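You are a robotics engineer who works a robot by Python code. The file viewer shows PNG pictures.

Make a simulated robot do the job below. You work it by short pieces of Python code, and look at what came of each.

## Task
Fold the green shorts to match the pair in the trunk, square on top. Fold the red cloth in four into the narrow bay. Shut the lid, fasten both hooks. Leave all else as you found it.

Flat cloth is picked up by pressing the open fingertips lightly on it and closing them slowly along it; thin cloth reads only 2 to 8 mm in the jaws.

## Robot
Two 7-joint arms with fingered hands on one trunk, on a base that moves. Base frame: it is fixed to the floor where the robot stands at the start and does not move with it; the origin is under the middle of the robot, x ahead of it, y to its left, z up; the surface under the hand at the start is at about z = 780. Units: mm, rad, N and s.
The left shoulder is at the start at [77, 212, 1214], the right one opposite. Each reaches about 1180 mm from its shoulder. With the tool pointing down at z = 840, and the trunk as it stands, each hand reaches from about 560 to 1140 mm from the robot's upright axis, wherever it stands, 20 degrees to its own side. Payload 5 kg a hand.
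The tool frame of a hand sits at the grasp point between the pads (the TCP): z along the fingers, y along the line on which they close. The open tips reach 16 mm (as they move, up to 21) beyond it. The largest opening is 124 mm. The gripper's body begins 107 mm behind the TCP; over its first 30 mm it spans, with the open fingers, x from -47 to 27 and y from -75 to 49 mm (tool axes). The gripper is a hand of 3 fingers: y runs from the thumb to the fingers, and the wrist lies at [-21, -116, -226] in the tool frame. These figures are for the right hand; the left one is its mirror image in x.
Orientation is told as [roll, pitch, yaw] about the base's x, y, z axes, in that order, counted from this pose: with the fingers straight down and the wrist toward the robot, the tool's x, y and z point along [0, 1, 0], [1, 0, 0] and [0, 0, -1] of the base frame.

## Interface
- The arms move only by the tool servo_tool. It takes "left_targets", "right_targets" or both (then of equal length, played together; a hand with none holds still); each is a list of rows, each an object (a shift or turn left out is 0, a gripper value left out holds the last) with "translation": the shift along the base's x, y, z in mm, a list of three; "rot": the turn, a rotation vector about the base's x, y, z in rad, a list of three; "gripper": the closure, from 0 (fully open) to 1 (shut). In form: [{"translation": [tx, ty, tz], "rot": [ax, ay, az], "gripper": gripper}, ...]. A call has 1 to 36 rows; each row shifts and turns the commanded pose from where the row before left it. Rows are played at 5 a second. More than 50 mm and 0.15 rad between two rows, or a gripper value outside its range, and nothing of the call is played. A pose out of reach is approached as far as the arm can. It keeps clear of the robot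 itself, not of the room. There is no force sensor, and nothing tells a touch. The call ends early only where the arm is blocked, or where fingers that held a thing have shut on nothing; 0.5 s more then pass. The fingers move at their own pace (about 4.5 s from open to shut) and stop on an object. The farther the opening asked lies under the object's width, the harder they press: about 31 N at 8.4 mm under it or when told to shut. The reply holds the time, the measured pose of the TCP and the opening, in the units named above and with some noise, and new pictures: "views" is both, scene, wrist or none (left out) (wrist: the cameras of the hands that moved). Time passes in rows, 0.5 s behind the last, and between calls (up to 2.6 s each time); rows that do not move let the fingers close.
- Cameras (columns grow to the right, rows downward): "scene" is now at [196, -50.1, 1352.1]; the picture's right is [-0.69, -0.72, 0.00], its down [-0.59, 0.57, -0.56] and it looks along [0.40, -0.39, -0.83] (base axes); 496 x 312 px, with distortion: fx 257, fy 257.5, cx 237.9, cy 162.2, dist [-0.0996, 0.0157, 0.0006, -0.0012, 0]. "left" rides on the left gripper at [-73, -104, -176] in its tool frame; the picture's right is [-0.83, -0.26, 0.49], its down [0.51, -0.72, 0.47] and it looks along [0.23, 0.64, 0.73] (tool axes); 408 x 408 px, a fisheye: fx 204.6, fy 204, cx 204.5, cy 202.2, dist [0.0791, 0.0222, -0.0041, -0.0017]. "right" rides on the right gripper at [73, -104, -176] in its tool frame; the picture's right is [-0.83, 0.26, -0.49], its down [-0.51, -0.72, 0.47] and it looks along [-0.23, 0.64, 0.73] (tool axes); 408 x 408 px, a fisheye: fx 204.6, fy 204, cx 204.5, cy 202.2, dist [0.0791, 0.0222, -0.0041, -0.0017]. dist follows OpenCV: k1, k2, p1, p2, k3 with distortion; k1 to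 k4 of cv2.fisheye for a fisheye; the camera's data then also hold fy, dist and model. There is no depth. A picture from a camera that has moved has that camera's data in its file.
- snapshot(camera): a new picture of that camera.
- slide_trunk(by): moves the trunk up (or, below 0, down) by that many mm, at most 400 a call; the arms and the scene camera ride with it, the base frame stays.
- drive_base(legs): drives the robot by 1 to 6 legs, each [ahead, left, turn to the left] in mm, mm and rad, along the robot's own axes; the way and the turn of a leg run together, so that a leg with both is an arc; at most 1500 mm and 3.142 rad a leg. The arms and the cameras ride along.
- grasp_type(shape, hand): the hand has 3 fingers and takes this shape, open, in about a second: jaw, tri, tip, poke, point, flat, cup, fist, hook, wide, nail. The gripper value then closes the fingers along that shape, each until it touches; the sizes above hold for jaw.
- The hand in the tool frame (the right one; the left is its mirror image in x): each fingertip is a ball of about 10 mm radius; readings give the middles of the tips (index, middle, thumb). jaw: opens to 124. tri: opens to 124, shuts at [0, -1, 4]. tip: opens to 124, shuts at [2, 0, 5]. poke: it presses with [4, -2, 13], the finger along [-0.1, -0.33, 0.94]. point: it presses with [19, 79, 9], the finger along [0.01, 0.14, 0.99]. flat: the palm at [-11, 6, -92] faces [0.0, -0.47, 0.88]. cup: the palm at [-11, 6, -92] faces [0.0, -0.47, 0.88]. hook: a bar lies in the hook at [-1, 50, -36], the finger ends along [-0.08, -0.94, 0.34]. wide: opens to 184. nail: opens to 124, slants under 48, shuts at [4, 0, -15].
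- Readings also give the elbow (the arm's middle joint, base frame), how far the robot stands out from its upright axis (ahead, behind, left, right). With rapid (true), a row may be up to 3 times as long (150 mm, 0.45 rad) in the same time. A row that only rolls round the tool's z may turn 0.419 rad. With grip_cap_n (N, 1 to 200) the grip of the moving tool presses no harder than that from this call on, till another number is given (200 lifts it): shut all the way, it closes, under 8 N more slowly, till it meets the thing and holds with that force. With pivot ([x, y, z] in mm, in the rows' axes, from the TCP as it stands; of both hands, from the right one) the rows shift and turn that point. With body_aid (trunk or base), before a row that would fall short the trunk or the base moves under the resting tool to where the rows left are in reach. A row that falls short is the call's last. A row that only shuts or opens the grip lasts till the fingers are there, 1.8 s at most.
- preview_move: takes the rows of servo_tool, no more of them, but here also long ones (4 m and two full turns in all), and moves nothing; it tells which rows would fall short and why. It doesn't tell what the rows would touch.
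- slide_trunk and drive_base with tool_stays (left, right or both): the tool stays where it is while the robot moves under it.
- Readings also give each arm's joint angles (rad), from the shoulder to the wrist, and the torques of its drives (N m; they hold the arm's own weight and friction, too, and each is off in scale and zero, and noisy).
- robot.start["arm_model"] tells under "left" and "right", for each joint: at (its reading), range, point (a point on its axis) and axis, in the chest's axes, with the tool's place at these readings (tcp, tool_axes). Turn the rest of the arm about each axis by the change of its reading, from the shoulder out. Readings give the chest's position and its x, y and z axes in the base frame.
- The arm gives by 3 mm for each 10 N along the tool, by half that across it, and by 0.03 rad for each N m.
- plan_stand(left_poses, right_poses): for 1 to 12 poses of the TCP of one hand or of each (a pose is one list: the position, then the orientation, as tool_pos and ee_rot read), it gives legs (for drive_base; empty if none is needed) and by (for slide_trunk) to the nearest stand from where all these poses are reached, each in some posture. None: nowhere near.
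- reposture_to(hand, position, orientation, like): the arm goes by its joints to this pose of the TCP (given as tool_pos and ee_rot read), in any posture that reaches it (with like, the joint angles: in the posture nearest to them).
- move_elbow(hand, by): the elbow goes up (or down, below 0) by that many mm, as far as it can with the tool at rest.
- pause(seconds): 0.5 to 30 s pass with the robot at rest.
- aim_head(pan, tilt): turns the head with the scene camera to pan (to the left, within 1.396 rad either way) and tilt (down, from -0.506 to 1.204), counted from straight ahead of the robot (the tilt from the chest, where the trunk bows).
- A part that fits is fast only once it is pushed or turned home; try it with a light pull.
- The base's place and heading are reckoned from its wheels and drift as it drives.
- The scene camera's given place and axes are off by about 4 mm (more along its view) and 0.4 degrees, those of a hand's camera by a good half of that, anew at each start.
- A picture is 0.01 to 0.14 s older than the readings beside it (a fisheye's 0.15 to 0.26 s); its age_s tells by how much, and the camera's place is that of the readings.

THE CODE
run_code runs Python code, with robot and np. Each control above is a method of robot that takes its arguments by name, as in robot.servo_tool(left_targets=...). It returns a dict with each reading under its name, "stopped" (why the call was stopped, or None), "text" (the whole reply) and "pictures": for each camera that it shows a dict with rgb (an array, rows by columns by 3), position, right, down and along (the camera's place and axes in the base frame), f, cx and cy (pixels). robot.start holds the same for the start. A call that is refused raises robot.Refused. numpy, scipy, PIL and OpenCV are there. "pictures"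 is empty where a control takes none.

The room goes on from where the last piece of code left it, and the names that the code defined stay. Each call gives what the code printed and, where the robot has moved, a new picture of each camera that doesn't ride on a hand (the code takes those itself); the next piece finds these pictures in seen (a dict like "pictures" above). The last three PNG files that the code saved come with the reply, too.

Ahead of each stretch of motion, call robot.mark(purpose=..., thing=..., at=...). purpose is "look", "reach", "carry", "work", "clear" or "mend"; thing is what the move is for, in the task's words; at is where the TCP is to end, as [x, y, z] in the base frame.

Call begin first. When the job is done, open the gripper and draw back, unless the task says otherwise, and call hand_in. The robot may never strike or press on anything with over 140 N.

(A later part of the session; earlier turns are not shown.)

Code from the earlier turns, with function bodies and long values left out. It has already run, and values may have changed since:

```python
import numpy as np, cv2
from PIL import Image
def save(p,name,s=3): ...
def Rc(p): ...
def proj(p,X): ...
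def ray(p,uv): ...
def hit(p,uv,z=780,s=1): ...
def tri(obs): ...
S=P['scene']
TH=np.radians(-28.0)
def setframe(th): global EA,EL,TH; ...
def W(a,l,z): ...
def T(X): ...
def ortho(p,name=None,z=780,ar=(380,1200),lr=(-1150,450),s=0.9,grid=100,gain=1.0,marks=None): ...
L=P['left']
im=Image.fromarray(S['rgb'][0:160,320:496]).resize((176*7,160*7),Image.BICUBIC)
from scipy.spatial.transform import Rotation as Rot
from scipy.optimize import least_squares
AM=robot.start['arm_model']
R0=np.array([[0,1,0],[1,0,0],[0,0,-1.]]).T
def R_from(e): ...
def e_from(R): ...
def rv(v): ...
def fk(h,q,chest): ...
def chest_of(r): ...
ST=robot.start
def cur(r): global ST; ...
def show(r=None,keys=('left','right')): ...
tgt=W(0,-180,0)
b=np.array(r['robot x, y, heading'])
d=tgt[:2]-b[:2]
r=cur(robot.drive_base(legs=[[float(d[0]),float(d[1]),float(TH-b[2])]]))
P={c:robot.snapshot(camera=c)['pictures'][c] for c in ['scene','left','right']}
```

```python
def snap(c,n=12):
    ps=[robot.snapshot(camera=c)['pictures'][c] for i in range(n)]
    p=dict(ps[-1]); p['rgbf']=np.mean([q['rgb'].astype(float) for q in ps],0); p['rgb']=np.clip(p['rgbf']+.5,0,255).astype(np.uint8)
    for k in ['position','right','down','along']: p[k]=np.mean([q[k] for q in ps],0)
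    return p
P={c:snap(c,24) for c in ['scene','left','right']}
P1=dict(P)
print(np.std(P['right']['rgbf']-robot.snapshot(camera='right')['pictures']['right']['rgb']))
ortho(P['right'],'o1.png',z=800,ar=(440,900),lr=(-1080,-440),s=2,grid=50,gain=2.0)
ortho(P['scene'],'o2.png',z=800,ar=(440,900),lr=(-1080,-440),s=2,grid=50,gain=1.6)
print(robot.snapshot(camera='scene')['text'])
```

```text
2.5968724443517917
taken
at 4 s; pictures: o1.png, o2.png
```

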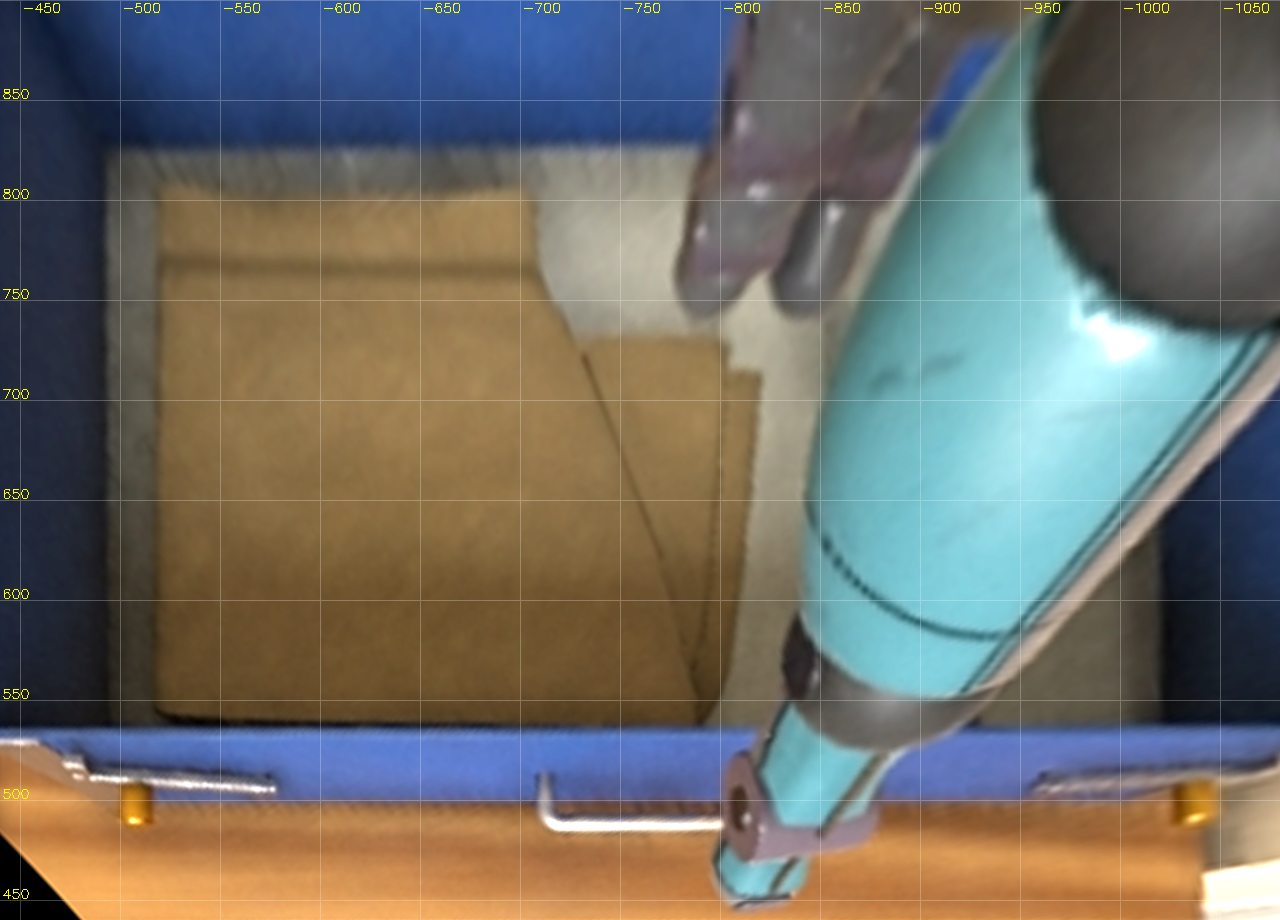

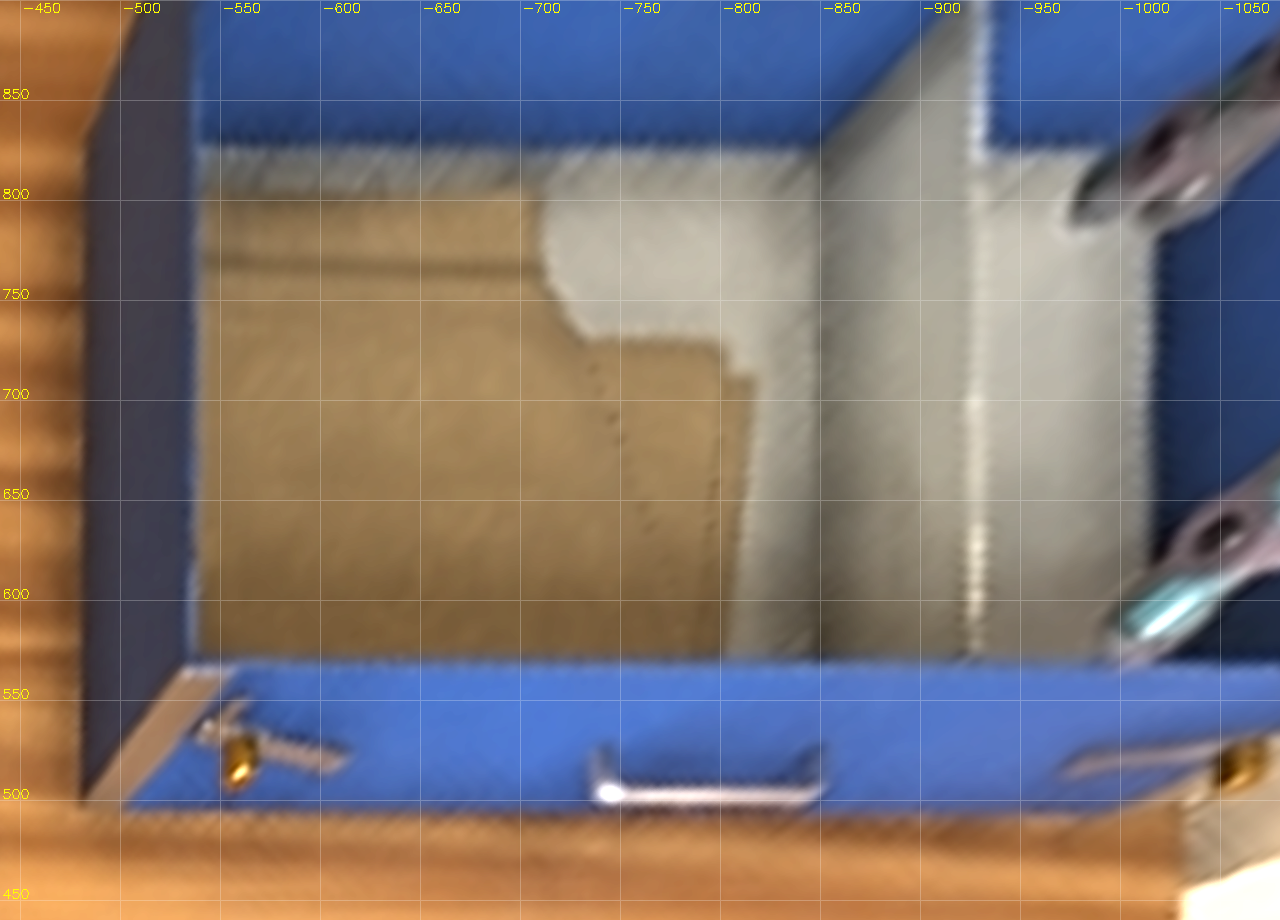

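```python
def Rz(t): return rv([0,0,t])
def Ry(t): return rv([0,t,0])
def Rx(t): return rv([t,0,0])
CH0=(np.array([55.,-1.6,1223.2]),Ry(0.508))
def chest_at(a,l,hd,ch=None):
    ch=ch or CH0
    R=Rz(TH+np.radians(hd)); return W(a,l,0)+R@ch[0],R@ch[1]
def Rt(yaw=0,pitch=0,roll=0):
    # degrees, table frame. pitch>0: fingers point ahead (along own heading); roll>0: fingers point to own left
    return Rz(TH+np.radians(yaw))@Ry(-np.radians(pitch))@Rx(np.radians(roll))@R0
def ik(h,p,R,chest,q0,wq=0.02,elbow=None):
    rg=np.array(AM[h]['range']); q0=np.clip(q0,rg[:,0]+1e-3,rg[:,1]-1e-3)
    def f(q):
        pp,RR,pts,_=fk(h,q,chest)
        e=[(pp-p)/1.,cv2.Rodrigues(RR@R.T)[0].ravel()*300,(q-q0)*wq]
        if elbow is not None: e.append((pts[3]-elbow)*0.002)
        return np.concatenate(e)
    s=least_squares(f,q0,bounds=(rg[:,0],rg[:,1]),max_nfev=60)
    pp,RR,pts,_=fk(h,s.x,chest)
    return s.x,np.linalg.norm(pp-p)+300*np.linalg.norm(cv2.Rodrigues(RR@R.T)[0]),pts
def fam(h,p,R,chest,n=30,seed=0):
    rng=np.random.default_rng(seed); rg=np.array(AM[h]['range']); out=[]
    for i in range(n):
        q,e,pts=ik(h,p,R,chest,rng.uniform(rg[:,0],rg[:,1]))
        if e<1.5: out.append((q,pts,min((q-rg[:,0]).min(),(rg[:,1]-q).min())))
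    out.sort(key=lambda o:o[1][3][2])
    for q,pts,m in out: print(q.round(2),'elbow',T(pts[3]).round(),'margin',round(m,2))
    return out
ch=chest_of(ST); print(ch[0],chest_at(*T([-125.9,-138.1,0])[:2],0)[0], T([-125.9,-138.1,0]))
for h,p,R in [('left',W(600,40,795),Rt()),('right',W(490,-400,795),Rt()),('left',W(900,40,805),Rt()),('right',W(1000,-400,805),Rt())]:
    print(h,T(p)); fam(h,p,R,ch,16)
```

```text
[ -68.6 -162.5 1223.3] [ -78.089 -165.334 1223.2  ] [ -46.329 -181.042    0.   ]
left [600.  40. 795.]
[ 0.74  0.58 -0.34  2.18  0.35 -1.56  0.57] elbow [158. 288. 824.] margin 0.34
[ 0.93  0.85 -0.65  2.18  0.47 -1.42  0.87] elbow [194. 382. 922.] margin 0.34
[ 0.99  0.9  -0.74  2.18  0.49 -1.39  0.93] elbow [203. 395. 945.] margin 0.34
[ 1.11  0.96 -0.89  2.18  0.52 -1.35  1.02] elbow [218. 413. 981.] margin 0.34
[ 1.22  1.01 -1.02  2.18 -2.61  1.31 -2.05] elbow [ 230.  424. 1011.] margin 0.25
[ 1.54  1.07 -1.41  2.18 -2.58  1.21 -1.88] elbow [ 260.  438. 1083.] margin 0.29
[ 2.39  0.88 -2.44  2.18 -2.59  0.92 -1.37] elbow [ 348.  391. 1283.] margin 0.13
[-0.59  2.44  0.46  2.18 -2.66  0.81 -1.11] elbow [ 381.  334. 1354.] margin 0.13
[-0.54  2.54  0.36  2.18  0.42 -0.76  2.19] elbow [ 397.  297. 1385.] margin 0.03
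right [ 490. -400.  795.]
[ 0.55  0.79 -0.36  2.42  0.36 -1.52  0.77] elbow [  82. -719.  871.] margin 0.09
[ 0.66  0.94 -0.52  2.42  0.4  -1.45  0.94] elbow [ 110. -764.  927.] margin 0.09
[ 0.71  0.98 -0.58  2.42  0.4  -1.43  0.99] elbow [ 119. -775.  944.] margin 0.09
[ 0.9   1.1  -0.82  2.42 -2.72  1.37 -2.  ] elbow [ 148. -802. 1001.] margin 0.09
[ 1.47  1.21 -1.47  2.42 -2.71  1.26 -1.75] elbow [ 203. -822. 1102.] margin 0.09
[ 2.35  1.04 -2.46  2.42  0.39 -1.08  1.82] elbow [ 294. -788. 1256.] margin 0.09
[ 2.38  1.02 -2.5   2.42 -2.76  1.07 -1.29] elbow [ 300. -783. 1266.] margin 0.06
[-0.66  2.22  0.5   2.42 -2.79  1.03 -1.17] elbow [ 324. -759. 1303.] margin 0.07
[-0.5   2.5   0.24  2.42  0.23 -0.93  2.35] elbow [ 383. -664. 1391.] margin 0.06
left [900.  40. 805.]
[ 1.25  0.27 -0.34  1.31  0.3  -1.33  0.25] elbow [372. 153. 895.] margin 0.67
[ 1.45  0.54 -0.86  1.31  0.62 -1.17  0.57] elbow [390. 257. 981.] margin 0.83
[ 1.62  0.62 -1.18  1.31  0.77 -1.06  0.72] elbow [ 404.  288. 1042.] margin 0.95
[ 1.64  0.63 -1.22  1.31 -2.35  1.05 -2.41] elbow [ 405.  290. 1050.] margin 0.51
[ 1.64  0.63 -1.23  1.31 -2.35  1.04 -2.4 ] elbow [ 406.  291. 1052.] margin 0.52
[-0.98  2.56  1.01  1.31 -2.    0.66 -2.06] elbow [ 449.  274. 1227.] margin 0.01
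[-0.98  2.56  1.    1.31 -1.99  0.65 -2.05] elbow [ 449.  274. 1228.] margin 0.0
[ 2.34 -0.37  2.51  1.31 -1.28 -0.47 -1.32] elbow [ 480. -115. 1300.] margin 0.04
[ 2.36  0.41 -2.56  1.31  1.32 -0.41  1.25] elbow [ 470.  210. 1305.] margin 0.0
[ 2.35 -0.35  2.55  1.31 -1.3  -0.44 -1.34] elbow [ 481. -106. 1307.] margin 0.01
[ 2.35 -0.34  2.56  1.31  1.84  0.44  1.8 ] elbow [ 482. -104. 1309.] margin 0.0
right [1000. -400.  805.]
[ 1.54  0.27 -0.59  0.83  0.49 -1.08  0.25] elbow [ 449. -497. 1000.] margin 0.67
[ 1.65  0.37 -0.97  0.83  0.75 -0.99  0.39] elbow [ 456. -534. 1041.] margin 0.78
[ 1.69  0.4  -1.1   0.83 -2.3   0.95 -2.7 ] elbow [ 459. -544. 1058.] margin 0.3
[ 1.74  0.42 -1.23  0.83 -2.21  0.91 -2.66] elbow [ 462. -550. 1074.] margin 0.34
[ 2.07 -0.31  2.11  0.83  1.65  0.63  2.39] elbow [ 499. -273. 1190.] margin 0.1
[ 2.11 -0.28  2.24  0.83 -1.6  -0.57 -0.75] elbow [ 502. -283. 1206.] margin 0.12
[ 2.16 -0.23  2.41  0.83 -1.77 -0.5  -0.74] elbow [ 505. -301. 1225.] margin 0.15
[ 2.18 -0.21  2.48  0.83  1.3   0.48  2.42] elbow [ 506. -308. 1232.] margin 0.09
[ 2.19  0.28 -2.54  0.83  2.   -0.43  0.56] elbow [ 500. -498. 1237.] margin 0.03
at 4 s; pictures: none, as the robot has not moved
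```

```python
def pose(h,r=None):
    r=r or ST
    return np.array(r[h+'_tool_pos'],float),R_from(r[h+'_ee_rot'])
def delta(p0,R0_,p1,R1): return {'translation':[float(x) for x in p1-p0],'rot':[float(x) for x in Rot.from_matrix(R1@R0_.T).as_rotvec()]}
p0,Ra=pose('left')
r=robot.preview_move(left_targets=[delta(p0,Ra,W(600,40,795),Rt()),delta(W(600,40,795),Rt(),W(900,40,805),Rt())])
print(r)
ortho(P['left'],'o1.png',z=785,ar=(400,1160),lr=(-600,350),s=1.4,grid=50,gain=1.5)
ortho(P['scene'],'o2.png',z=785,ar=(400,1160),lr=(-600,350),s=1.4,grid=50,gain=1.3)
save(P['left'],'left.png',3)
```

```text
{'stopped': None, 'text': 'every row is in reach\nleft fingertips at the last pose, as now bent (base frame): [[870.0, -429.0, 801.0], [882.0, -407.0, 801.0], [749.0, -354.0, 803.0]]', 'every row is in reach': '', 'left fingertips at the last pose, as now bent (base frame)': [[870.0, -429.0, 801.0], [882.0, -407.0, 801.0], [749.0, -354.0, 803.0]], 'pictures': {}}
at 4 s; pictures: scene, o1.png, o2.png, left.png
```

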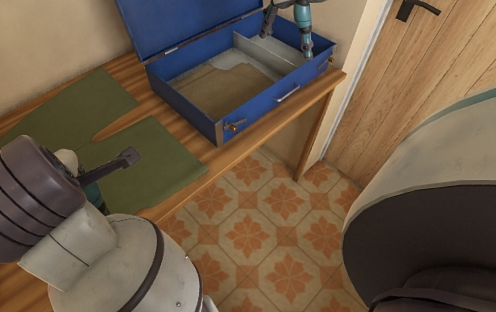

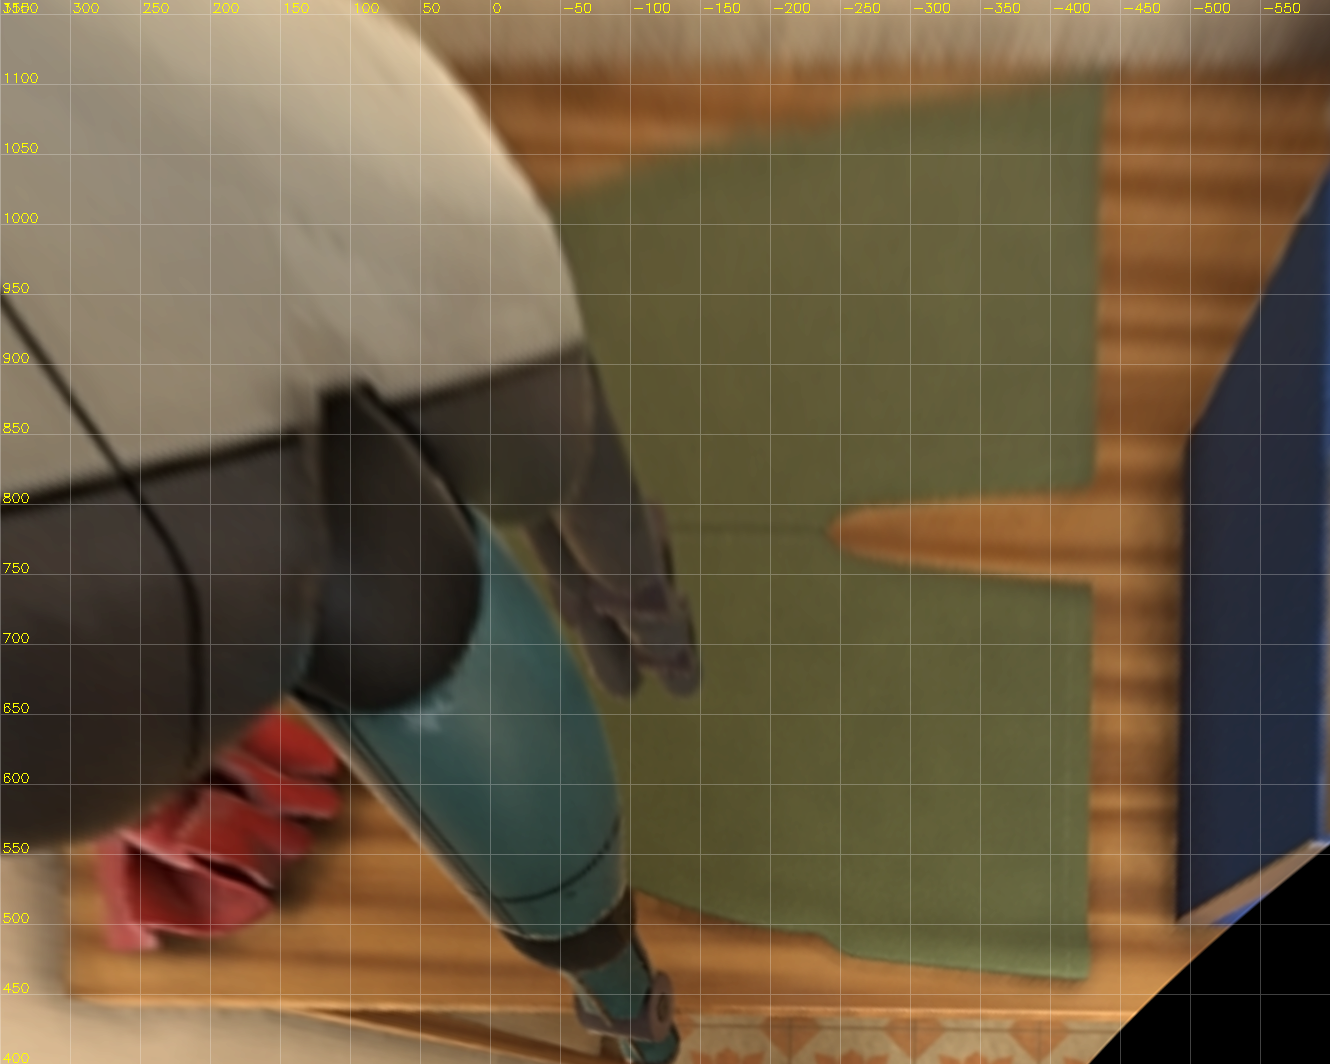

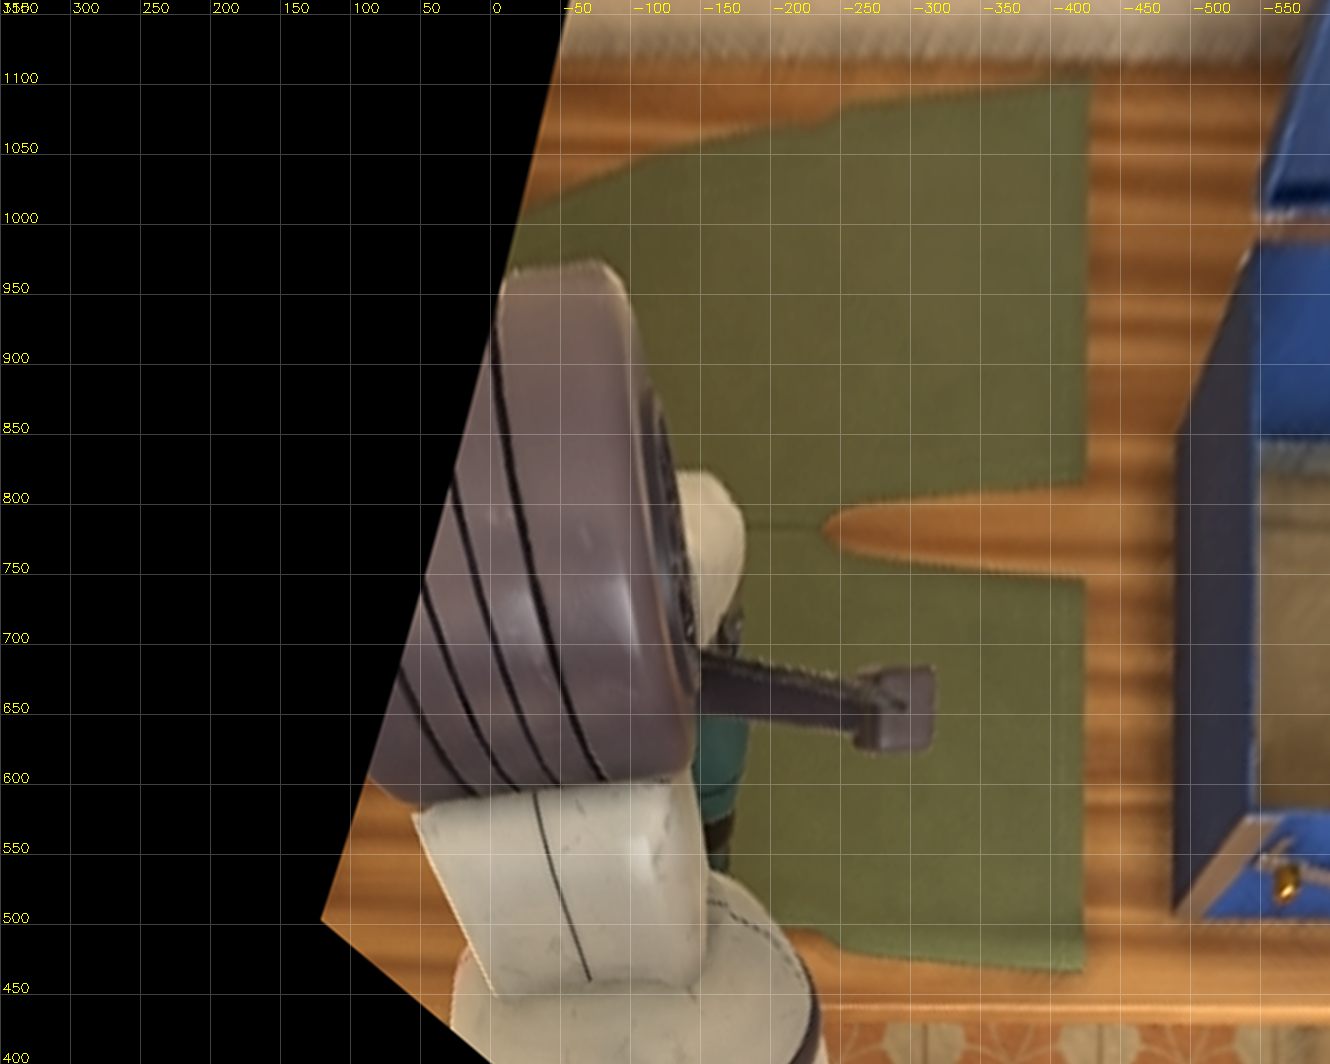

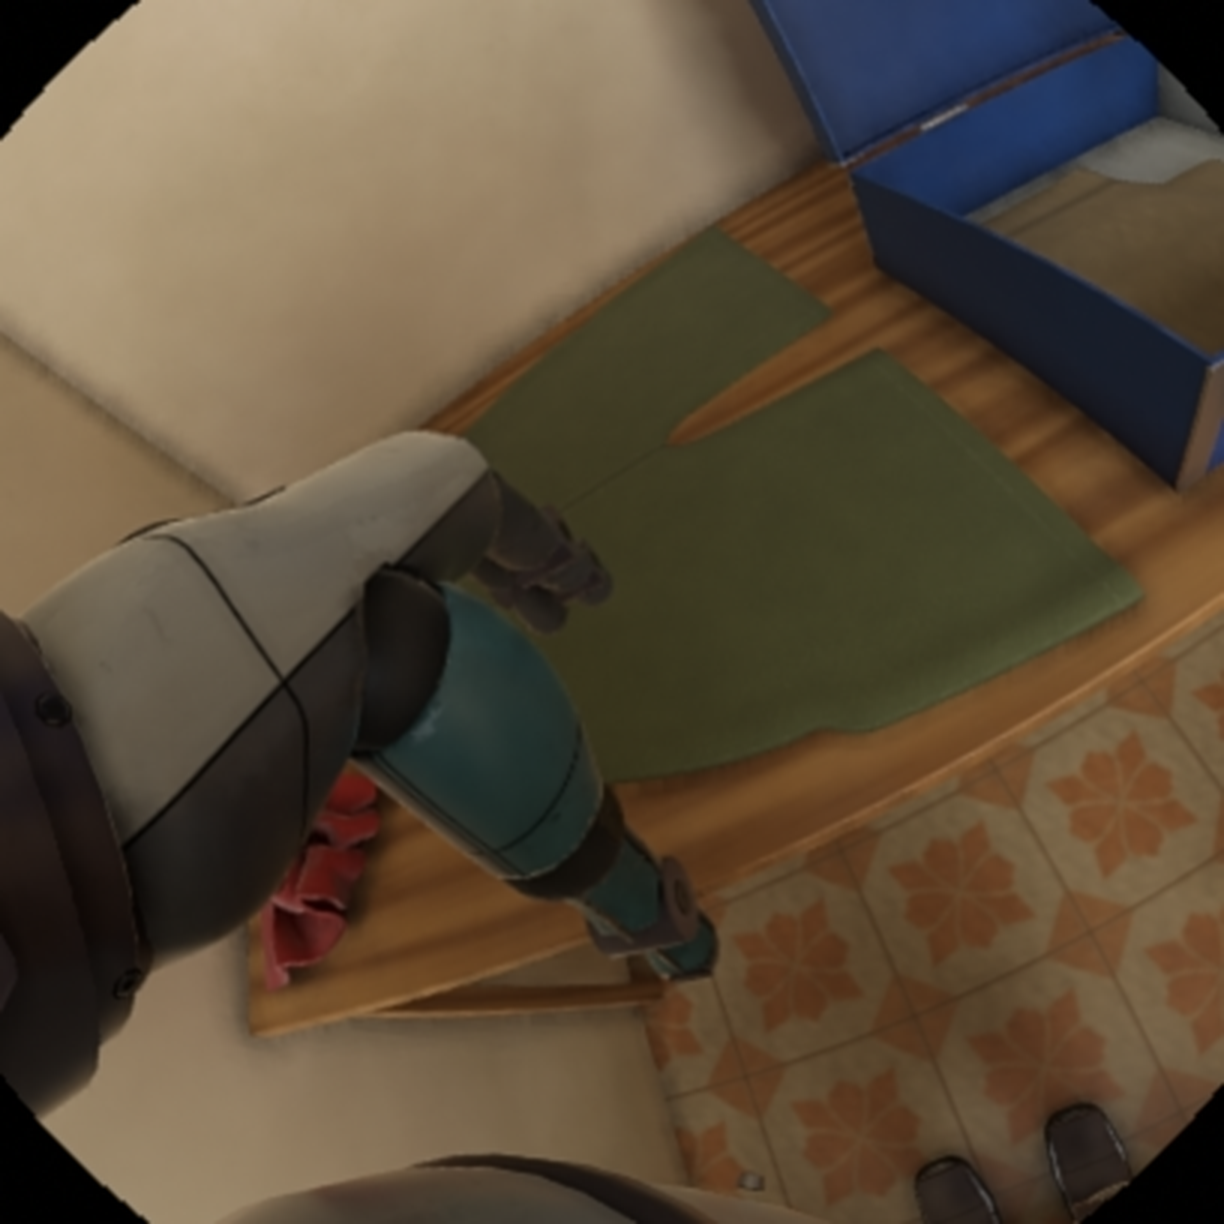

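```python
from scipy.interpolate import PchipInterpolator, CubicSpline
from scipy.spatial.transform import Slerp
CMD={h:pose(h) for h in ['left','right']}
def resync(hs=('left','right')):
    for h in hs: CMD[h]=pose(h)
def plan(paths,step=40,rstep=0.12,n=None,ease=True):
    """paths: {hand:[(pos,R,grip or None),...]} same number of waypoints per hand"""
    K=len(next(iter(paths.values()))); seg=np.zeros(K); D={}
    for h,w in paths.items():
        ps=np.array([CMD[h][0]]+[x[0] for x in w]); Rs=Rot.from_matrix([CMD[h][1]]+[x[1] for x in w]); D[h]=(ps,Rs)
        for k in range(K): seg[k]=max(seg[k],np.linalg.norm(ps[k+1]-ps[k])/step,(Rs[k+1]*Rs[k].inv()).magnitude()/rstep,1e-3)
    t=np.r_[0,np.cumsum(seg)]
    N=n or max(1,int(np.ceil(t[-1]*(1.12 if ease else 1))))
    while True:
        u=np.arange(1,N+1)/N
        if ease and N>=5:
            v=np.ones(N); v[0]=v[-1]=0.5; u=np.cumsum(v)/v.sum()
        s=np.minimum(u*t[-1],t[-1]); out={}; ok=True; tr={}
        for h,(ps,Rs) in D.items():
            pp=(PchipInterpolator(t,ps)(s) if K>1 else ps[0]+np.outer(u,ps[1]-ps[0])); RR=Slerp(t,Rs)(s).as_matrix()
            rows=[]; p0,Ra=CMD[h]; tr[h]=list(zip(pp,RR))
            for i in range(N):
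                d=delta(p0,Ra,pp[i],RR[i]); p0,Ra=pp[i],RR[i]
                k=min(np.searchsorted(t,s[i]-1e-9)-1,K-1); g=paths[h][max(k,0)][2]
                if g is not None: d['gripper']=float(g)
                if np.linalg.norm(d['translation'])>49.5 or np.linalg.norm(d['rot'])>0.149: ok=False
                rows.append(d)
            out[h]=rows
        if ok: return out,tr
        N+=1
def play(rows,tr=None,quiet=False,**kw):
    N=len(next(iter(rows.values())))
    for i in range(0,N,36):
        r=cur(robot.servo_tool(**{h+'_targets':v[i:i+36] for h,v in rows.items()},**kw))
        for h,v in rows.items():
            p,R=CMD[h]
            for d in v[i:i+36]: p=p+np.array(d.get('translation',[0,0,0])); R=rv(d.get('rot',[0,0,0]))@R
            CMD[h]=(p,R)
        if r['stopped']: print('STOPPED',r['stopped']); break
    if not quiet:
        show(r,rows.keys())
        for h in rows: print(' ',h,'meas-cmd',(T(pose(h)[0])-T(CMD[h][0])).round(1),Rot.from_matrix(pose(h)[1]@CMD[h][1].T).as_rotvec().round(3),'tips',r[h+'_fingertips'])
    return r
def go(paths,step=40,rstep=0.12,n=None,ease=True,check=True,**kw):
    rows,tr=plan(paths,step,rstep,n,ease)
    if check and len(next(iter(rows.values())))<=36:
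        pv=robot.preview_move(**{h+'_targets':v for h,v in rows.items()})
        if 'every row is in reach' not in pv['text']: print(pv['text']); raise Exception('preview')
    return play(rows,tr,**kw)
def sim(paths,step=40,chest=None,q=None):
    rows,tr=plan(paths,step); chest=chest or chest_of(ST)
    for h in tr:
        qq=np.array(q[h] if q else ST[h+'_joint angles'])
        for i,(p,R) in enumerate(tr[h]):
            qq,e,pts=ik(h,p,R,chest,qq)
            if i%2==1 or i==len(tr[h])-1: print(h,i,T(p).round(),qq.round(2),'e',round(e,1),'elbow',T(pts[3]).round())
    pv=robot.preview_move(**{h+'_targets':v[:36] for h,v in rows.items()}); print(pv['text'])
paths={'left':[(W(560,-50,925),Rt(),0.55),(W(615,32,845),Rt(),0.55)],'right':[(W(500,-450,960),Rt(),0.55),(W(490,-390,845),Rt(),0.55)]}
sim(paths)
```

```text
left 1 [ 480. -158.  940.] [ 0.66 -0.4  -0.36  2.46 -0.57 -2.01 -0.11] e 1.5 elbow [ 132. -163.  788.]
left 3 [ 504. -127.  938.] [ 0.71 -0.39 -0.25  2.44 -0.51 -2.   -0.16] e 0.0 elbow [ 153. -156.  791.]
left 5 [530. -92. 933.] [ 0.76 -0.37 -0.13  2.41 -0.43 -1.99 -0.21] e 0.0 elbow [ 176. -143.  792.]
left 7 [558. -53. 926.] [ 0.81 -0.34 -0.01  2.36 -0.35 -1.97 -0.26] e 0.0 elbow [ 199. -126.  793.]
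left 9 [589.  -7. 891.] [ 0.81 -0.34  0.14  2.28 -0.28 -1.87 -0.34] e 0.0 elbow [ 203. -121.  793.]
left 11 [615.  32. 845.] [ 0.83 -0.4   0.3   2.19 -0.26 -1.74 -0.47] e 0.0 elbow [ 205. -139.  801.]
right 1 [ 512. -668.  992.] [ 0.36  2.45 -0.5   2.23  0.44 -0.1   1.87] e 0.0 elbow [ 118. -705. 1563.]
right 3 [ 509. -581.  986.] [ 0.29  2.49 -0.34  2.36  0.45 -0.27  1.99] e 0.0 elbow [ 147. -688. 1570.]
right 5 [ 506. -509.  976.] [ 0.19  2.53 -0.17  2.44  0.47 -0.42  2.1 ] e 0.0 elbow [ 188. -668. 1571.]
right 7 [ 500. -453.  961.] [ 0.08  2.56 -0.02  2.49  0.48 -0.55  2.19] e 0.0 elbow [ 232. -649. 1564.]
right 9 [ 495. -412.  910.] [-0.13  2.54  0.13  2.51  0.43 -0.74  2.26] e 0.0 elbow [ 300. -653. 1512.]
right 11 [ 490. -390.  845.] [-0.36  2.56  0.22  2.48  0.32 -0.88  2.36] e 0.0 elbow [ 365. -644. 1448.]
every row is in reach
left fingertips at the last pose, as now bent (base frame): [[615.0, -302.0, 841.0], [627.0, -280.0, 841.0], [493.0, -227.0, 843.0]]
right fingertips at the last pose, as now bent (base frame): [[315.0, -602.0, 840.0], [304.0, -624.0, 839.0], [184.0, -543.0, 842.0]]
at 4 s; pictures: scene
```

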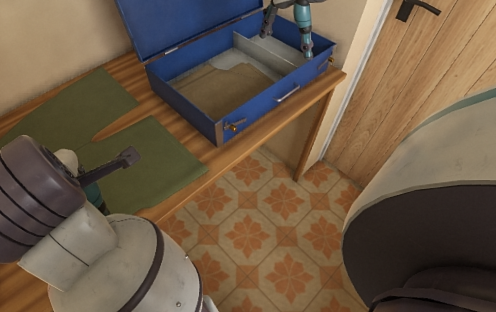

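```python
ch=chest_of(ST)
q0=np.array(ST['right_joint angles'])
tp=W(500,-410,930)
for like in ([0.7,0.6,-0.3,2.4,0.36,-1.7,0.6],[0.8,0.9,-0.6,2.4,0.4,-1.5,0.9]):
    q1,e,pts=ik('right',tp,Rt(),ch,np.array(like)); print(q1.round(2),e,T(pts[3]).round())
    for s in np.linspace(0,1,7):
        p,R,pts,_=fk('right',q0+(q1-q0)*s,ch); print('  ',T(p).round(),'elbow',T(pts[3]).round(),R[:,2].round(2))
```

```text
[ 0.8   0.74 -0.22  2.5   0.6  -1.84  0.73] 9.651234285856658e-07 [ 170. -705.  881.]
   [ 513. -743.  994.] elbow [ 108. -719. 1552.] [ 0.   -0.01 -1.  ]
   [ 538. -711.  941.] elbow [  79. -800. 1453.] [ 0.11 -0.08 -0.99]
   [ 556. -662.  907.] elbow [  65. -851. 1335.] [ 0.16 -0.12 -0.98]
   [ 563. -603.  891.] elbow [  68. -866. 1207.] [ 0.16 -0.14 -0.98]
   [ 557. -537.  892.] elbow [  88. -845. 1081.] [ 0.13 -0.11 -0.99]
   [ 536. -471.  906.] elbow [ 124. -790.  969.] [ 0.07 -0.06 -1.  ]
   [ 500. -410.  930.] elbow [ 170. -705.  881.] [ 0.  0. -1.]
[ 0.92  0.97 -0.42  2.5   0.7  -1.68  0.94] 1.1776234656082792e-06 [ 176. -775.  970.]
   [ 513. -743.  994.] elbow [ 108. -719. 1552.] [ 0.   -0.01 -1.  ]
   [ 530. -721.  950.] elbow [  74. -791. 1469.] [ 0.1  -0.06 -0.99]
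   [ 542. -680.  917.] elbow [  57. -841. 1369.] [ 0.15 -0.09 -0.98]
   [ 547. -622.  897.] elbow [  59. -864. 1261.] [ 0.15 -0.09 -0.99]
   [ 543. -553.  892.] elbow [  81. -861. 1152.] [ 0.11 -0.06 -0.99]
   [ 527. -479.  904.] elbow [ 121. -830. 1052.] [ 0.06 -0.02 -1.  ]
   [ 500. -410.  930.] elbow [ 176. -775.  970.] [ 0.  0. -1.]
at 4 s; pictures: none, as the robot has not moved
```

```python
tp=W(535,-415,1005)
q1,e,pts=ik('right',tp,Rt(0,8),ch,np.array([1.0,0.9,-0.5,2.4,0.6,-1.6,0.9])); print(q1.round(2),e,T(pts[3]).round())
zs=[fk('right',q0+(q1-q0)*s,ch)[0][2] for s in np.linspace(0,1,9)]; print(np.round(zs))
assert min(zs)>935
robot.mark(purpose='reach',thing='green shorts',at=list(W(490,-390,845)))
r=cur(robot.reposture_to(hand='right',position=list(tp),orientation=list(e_from(Rt(0,8))),like=list(q1)))
show(); resync(['right'])
paths={'left':[(W(560,-50,925),Rt(),0.55),(W(615,32,845),Rt(),0.55)],'right':[(W(510,-398,920),Rt(0,3),0.55),(W(490,-390,845),Rt(),0.55)]}
r=go(paths)
r=cur(robot.aim_head(pan=0.0,tilt=0.82))
P={c:snap(c) for c in ['scene','left','right']}
save(P['left'],'left.png',2);save(P['right'],'right.png',2)
ortho(P['scene'],'o1.png',z=785,ar=(400,1160),lr=(-600,350),s=1.4,grid=50,gain=1.3)
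```

```text
[ 1.05  0.96 -0.38  2.5   0.71 -1.7   0.92] 5.134755157111336e-07 [ 208. -772.  987.]
[ 994.  970.  952.  942.  939.  944.  958.  979. 1005.]
t 9.1 stopped None base [-126.4, -138.4, -0.491] chest [-70.8, -164.0, 1223.0] travel [-408.0, 155.0]
left T [ 463.  -178.9  941.3] rot [-0.004, -0.005, -0.494] w 123.7 elbow [ 116. -173.  788.] q [0.628, -0.414, -0.429, 2.475, -0.614, -2.011, -0.089] tq [16.01, -13.21, -1.67, 9.53, 0.18, 1.0, 0.14]
right T [ 535.6 -415.5 1005.1] rot [0.0, -0.14, -0.494] w 123.9 elbow [ 205. -814. 1072.] q [1.269, 1.134, -0.668, 2.499, 0.768, -1.562, 1.086] tq [20.3, 16.42, 17.55, 1.67, -1.56, 0.52, 0.04]
t 11.4 stopped None base [-126.4, -138.4, -0.491] chest [-70.8, -164.2, 1222.9] travel [-408.0, 155.0]
left T [614.3  29.9 845.5] rot [-0.002, 0.0, -0.494] w 56.4 elbow [184. 135. 770.] q [0.764, 0.22, -0.091, 2.185, 0.176, -1.766, 0.201] tq [24.13, 6.21, 6.73, 13.66, -0.34, 1.02, 0.14]
right T [ 489.6 -389.8  844.9] rot [0.002, 0.0, -0.487] w 55.1 elbow [ 174. -803. 1015.] q [1.031, 1.096, -0.841, 2.473, 0.524, -1.468, 1.152] tq [16.91, 18.61, 16.68, 8.23, -1.4, 0.45, 0.2]
  left meas-cmd [-0.7 -2.1  0.5] [-0.002  0.001 -0.005] tips [[-8.6, 38.1, 5.0], [15.3, 38.3, 3.7], [-0.4, -39.6, 3.6]]
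  right meas-cmd [-0.4  0.2 -0.1] [ 0.002 -0.001  0.002] tips [[7.6, 37.2, 4.8], [-15.7, 37.7, 4.2], [0.4, -39.1, 3.0]]
at 13 s; pictures: scene, left.png, right.png, o1.png
```

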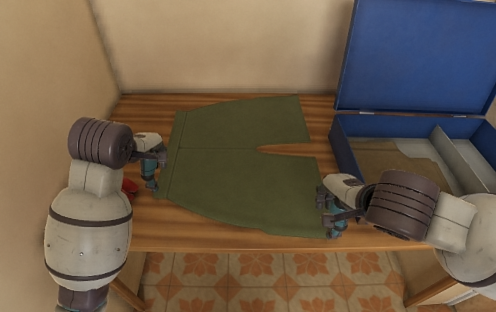

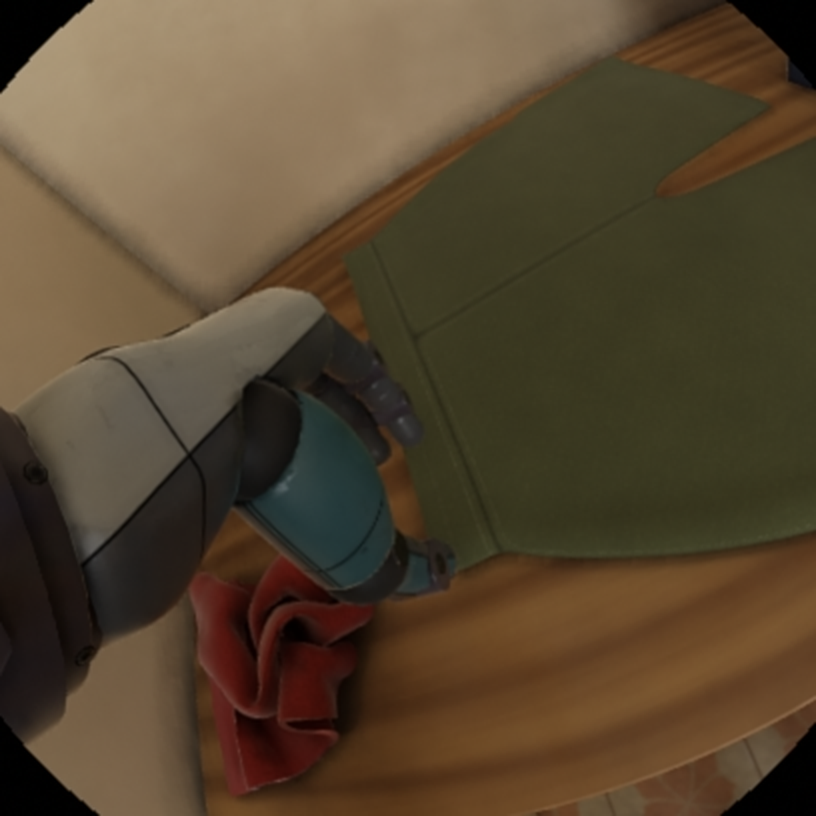

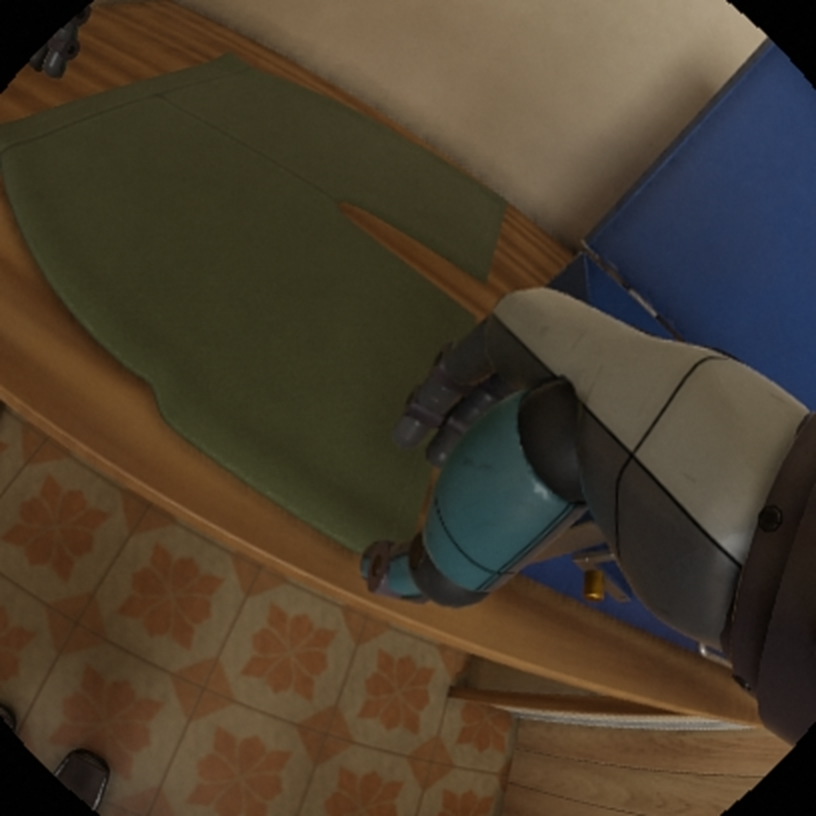

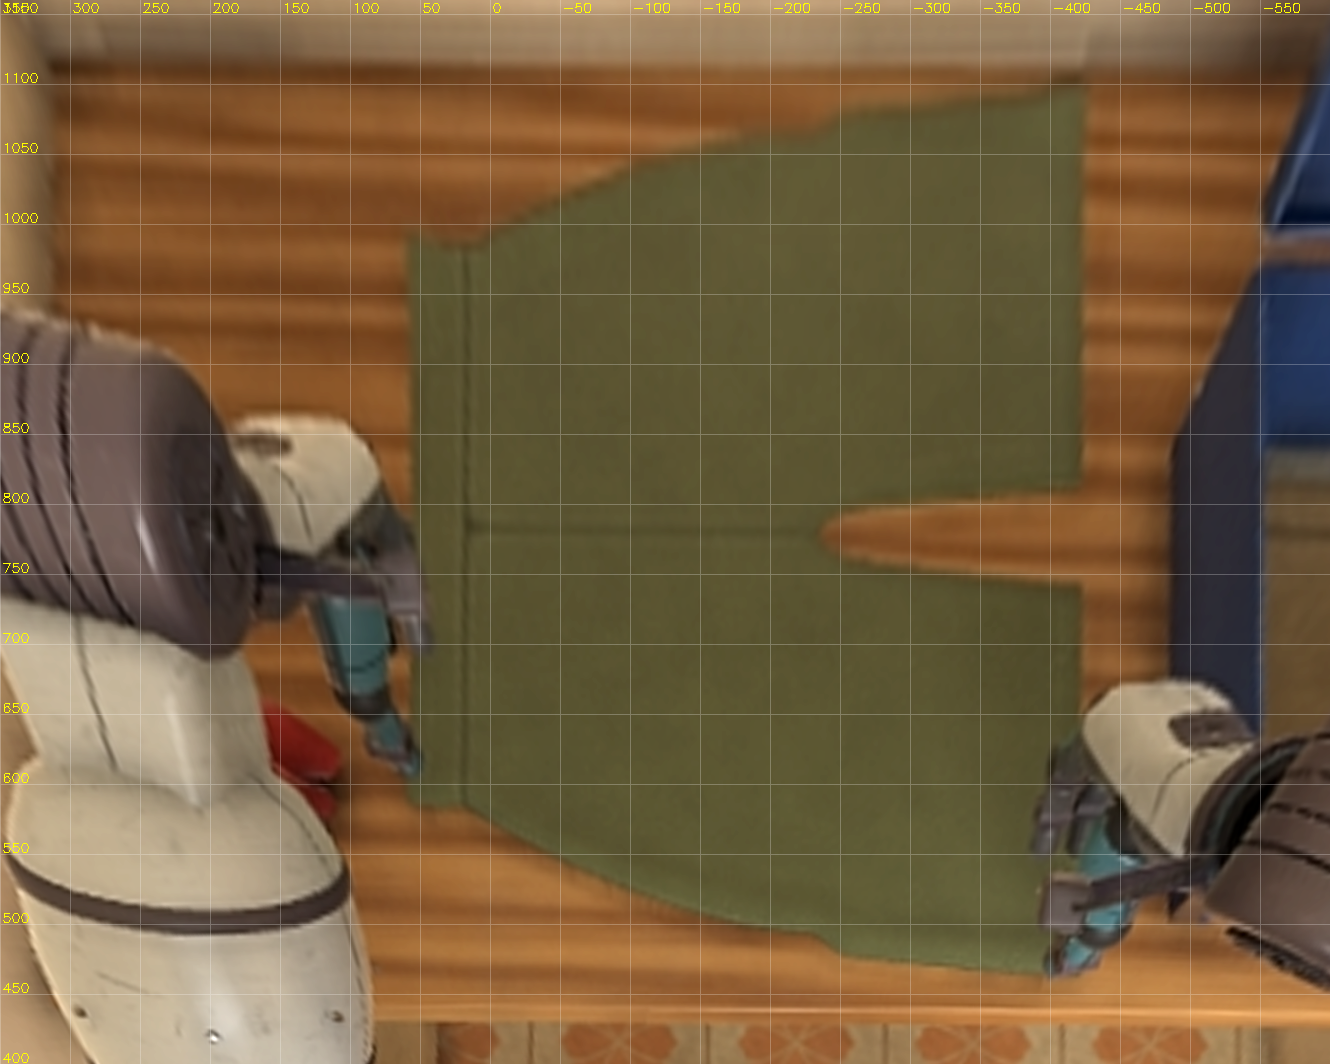

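```python
def tips(h,r=None):
    r=r or ST; p,R=pose(h,r); return np.array([T(p+R@np.array(t)) for t in r[h+'_fingertips']])
a=ortho(P['left'],None,z=784,ar=(430,760),lr=(-120,120),s=2.5,grid=20,gain=1.8,marks=tips('left'))
b=ortho(P['right'],None,z=784,ar=(400,730),lr=(-500,-260),s=2.5,grid=20,gain=1.8,marks=tips('right'))
Image.fromarray(np.hstack([a,b])).save('o1.png')
print(tips('left'),tips('right'))
# table height from the crotch and waistband seam
print(T(tri([(P['left'],(657,192),2),(P['right'],(340,203),2)])[0]),T(tri([(P['left'],(416,337),2),(P['right'],(161,94),2)])[0]),T(tri([(P['left'],(498,551),2),(P['right'],(3,150),2)])[0]))
```

```text
Traceback (most recent call last):
  File "code13", line 3, in <module>
    a=ortho(P['left'],None,z=784,ar=(430,760),lr=(-120,120),s=2.5,grid=20,gain=1.8,marks=tips('left'))
  File "code3", line 25, in ortho
    if marks:
       ^^^^^
ValueError: The truth value of an array with more than one element is ambiguous. Use a.any() or a.all()
at 13 s; pictures: none, as the robot has not moved
```

```python
def tips(h,r=None):
    r=r or ST; p,R=pose(h,r); return [T(p+R@np.array(t)).round(1) for t in r[h+'_fingertips']]
a=ortho(P['left'],None,z=784,ar=(430,760),lr=(-120,120),s=2.5,grid=20,gain=1.8,marks=tips('left'))
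b=ortho(P['right'],None,z=784,ar=(400,730),lr=(-500,-260),s=2.5,grid=20,gain=1.8,marks=tips('right'))
Image.fromarray(np.hstack([a,b])).save('o1.png')
print(tips('left'),tips('right'))
print(T(tri([(P['left'],(657,192),2),(P['right'],(340,203),2)])[0]),T(tri([(P['left'],(416,337),2),(P['right'],(161,94),2)])[0]),T(tri([(P['left'],(498,551),2),(P['right'],(3,150),2)])[0]))
```

```text
[array([651.9,  20.8, 840.5]), array([652.2,  44.7, 841.7]), array([574.2,  29.4, 841.5])] [array([ 526.6, -382.2,  840.2]), array([ 527.1, -405.5,  840.8]), array([ 450.3, -389.5,  842. ])]
[ 771.077 -241.805  792.3  ] [773.443   1.257 795.9  ] [580.627   6.895 799.4  ]
at 13 s; pictures: o1.png
```

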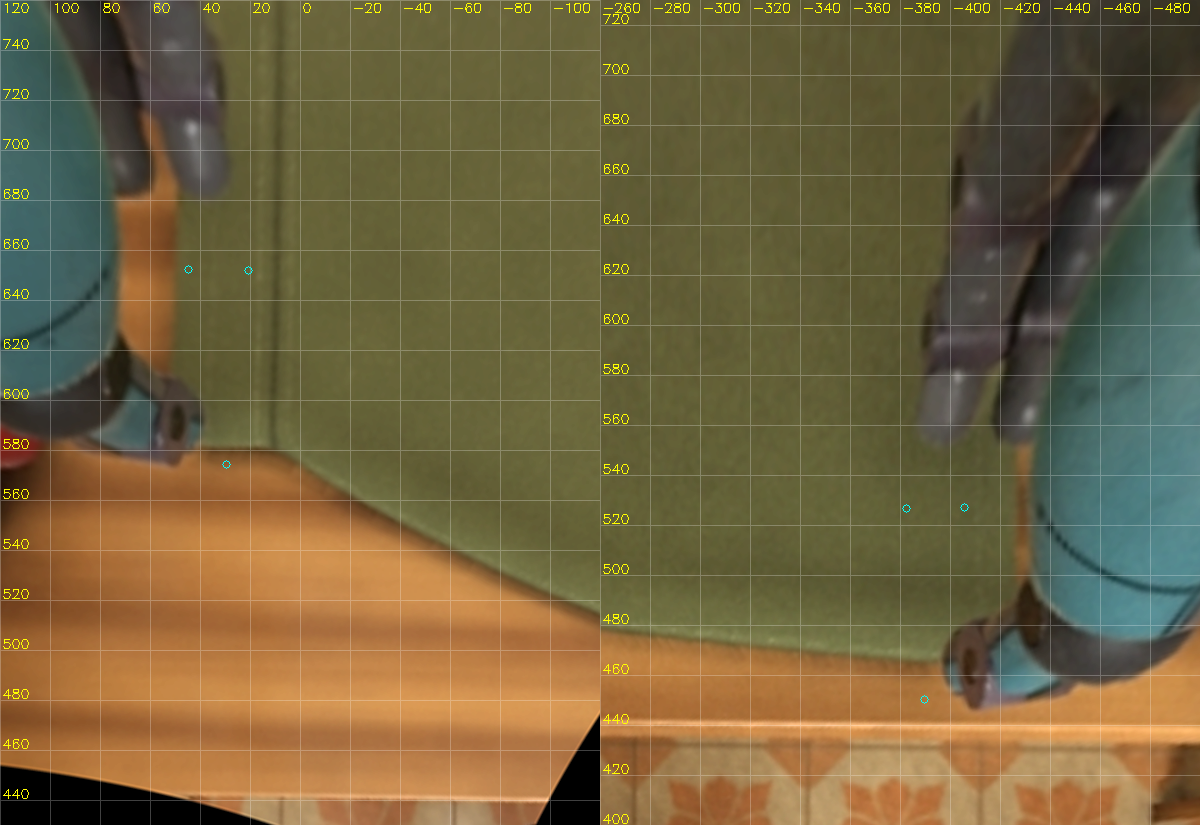

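```python
robot.mark(purpose='reach',thing='green shorts',at=list(W(609,22,796)))
r=go({'left':[(W(609,22,812),Rt(),None),(W(609,22,796),Rt(),None)],'right':[(W(490,-390,812),Rt(),None),(W(490,-390,796),Rt(),None)]},step=14)
def crop(p,X,half=70,s=5,gain=1.6):
    u,v=proj(p,X); u=int(round(u)); v=int(round(v))
    im=Image.fromarray(np.clip(p['rgb']*gain,0,255).astype(np.uint8)).crop((u-half,v-half,u+half,v+half)).resize((2*half*s,2*half*s),Image.BICUBIC); return np.array(im)
def handviews(name='h.png',half=70,s=5,hs=('left','right')):
    global P
    for c in hs: P[c]=snap(c,8)
    Image.fromarray(np.hstack([crop(P[h],pose(h)[0],half,s) for h in hs])).save(name)
handviews()
```

```text
t 14.4 stopped None base [-126.4, -138.4, -0.491] chest [-71.2, -163.5, 1223.0] travel [-408.0, 155.0]
left T [607.2  19.5 797.5] rot [-0.003, -0.006, -0.494] w 56.2 elbow [147. 129. 757.] q [0.681, 0.209, -0.113, 2.161, 0.138, -1.656, 0.208] tq [21.14, 6.86, 6.5, 14.2, 0.02, 0.79, 0.17]
right T [ 490.6 -389.7  799.3] rot [-0.002, -0.012, -0.489] w 55.4 elbow [ 160. -799.  998.] q [0.953, 1.08, -0.876, 2.426, 0.408, -1.396, 1.161] tq [11.43, 20.02, 13.81, 7.18, -0.05, -0.09, 0.11]
  left meas-cmd [-1.8 -2.5  1.5] [-0.005 -0.004 -0.005] tips [[-8.6, 38.1, 5.0], [14.6, 37.3, 4.9], [-0.4, -39.6, 3.6]]
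  right meas-cmd [0.6 0.3 3.3] [-0.007 -0.01  -0.   ] tips [[7.6, 37.2, 4.8], [-15.1, 36.5, 3.8], [0.4, -39.1, 3.0]]
at 14 s; pictures: scene, h.png
```

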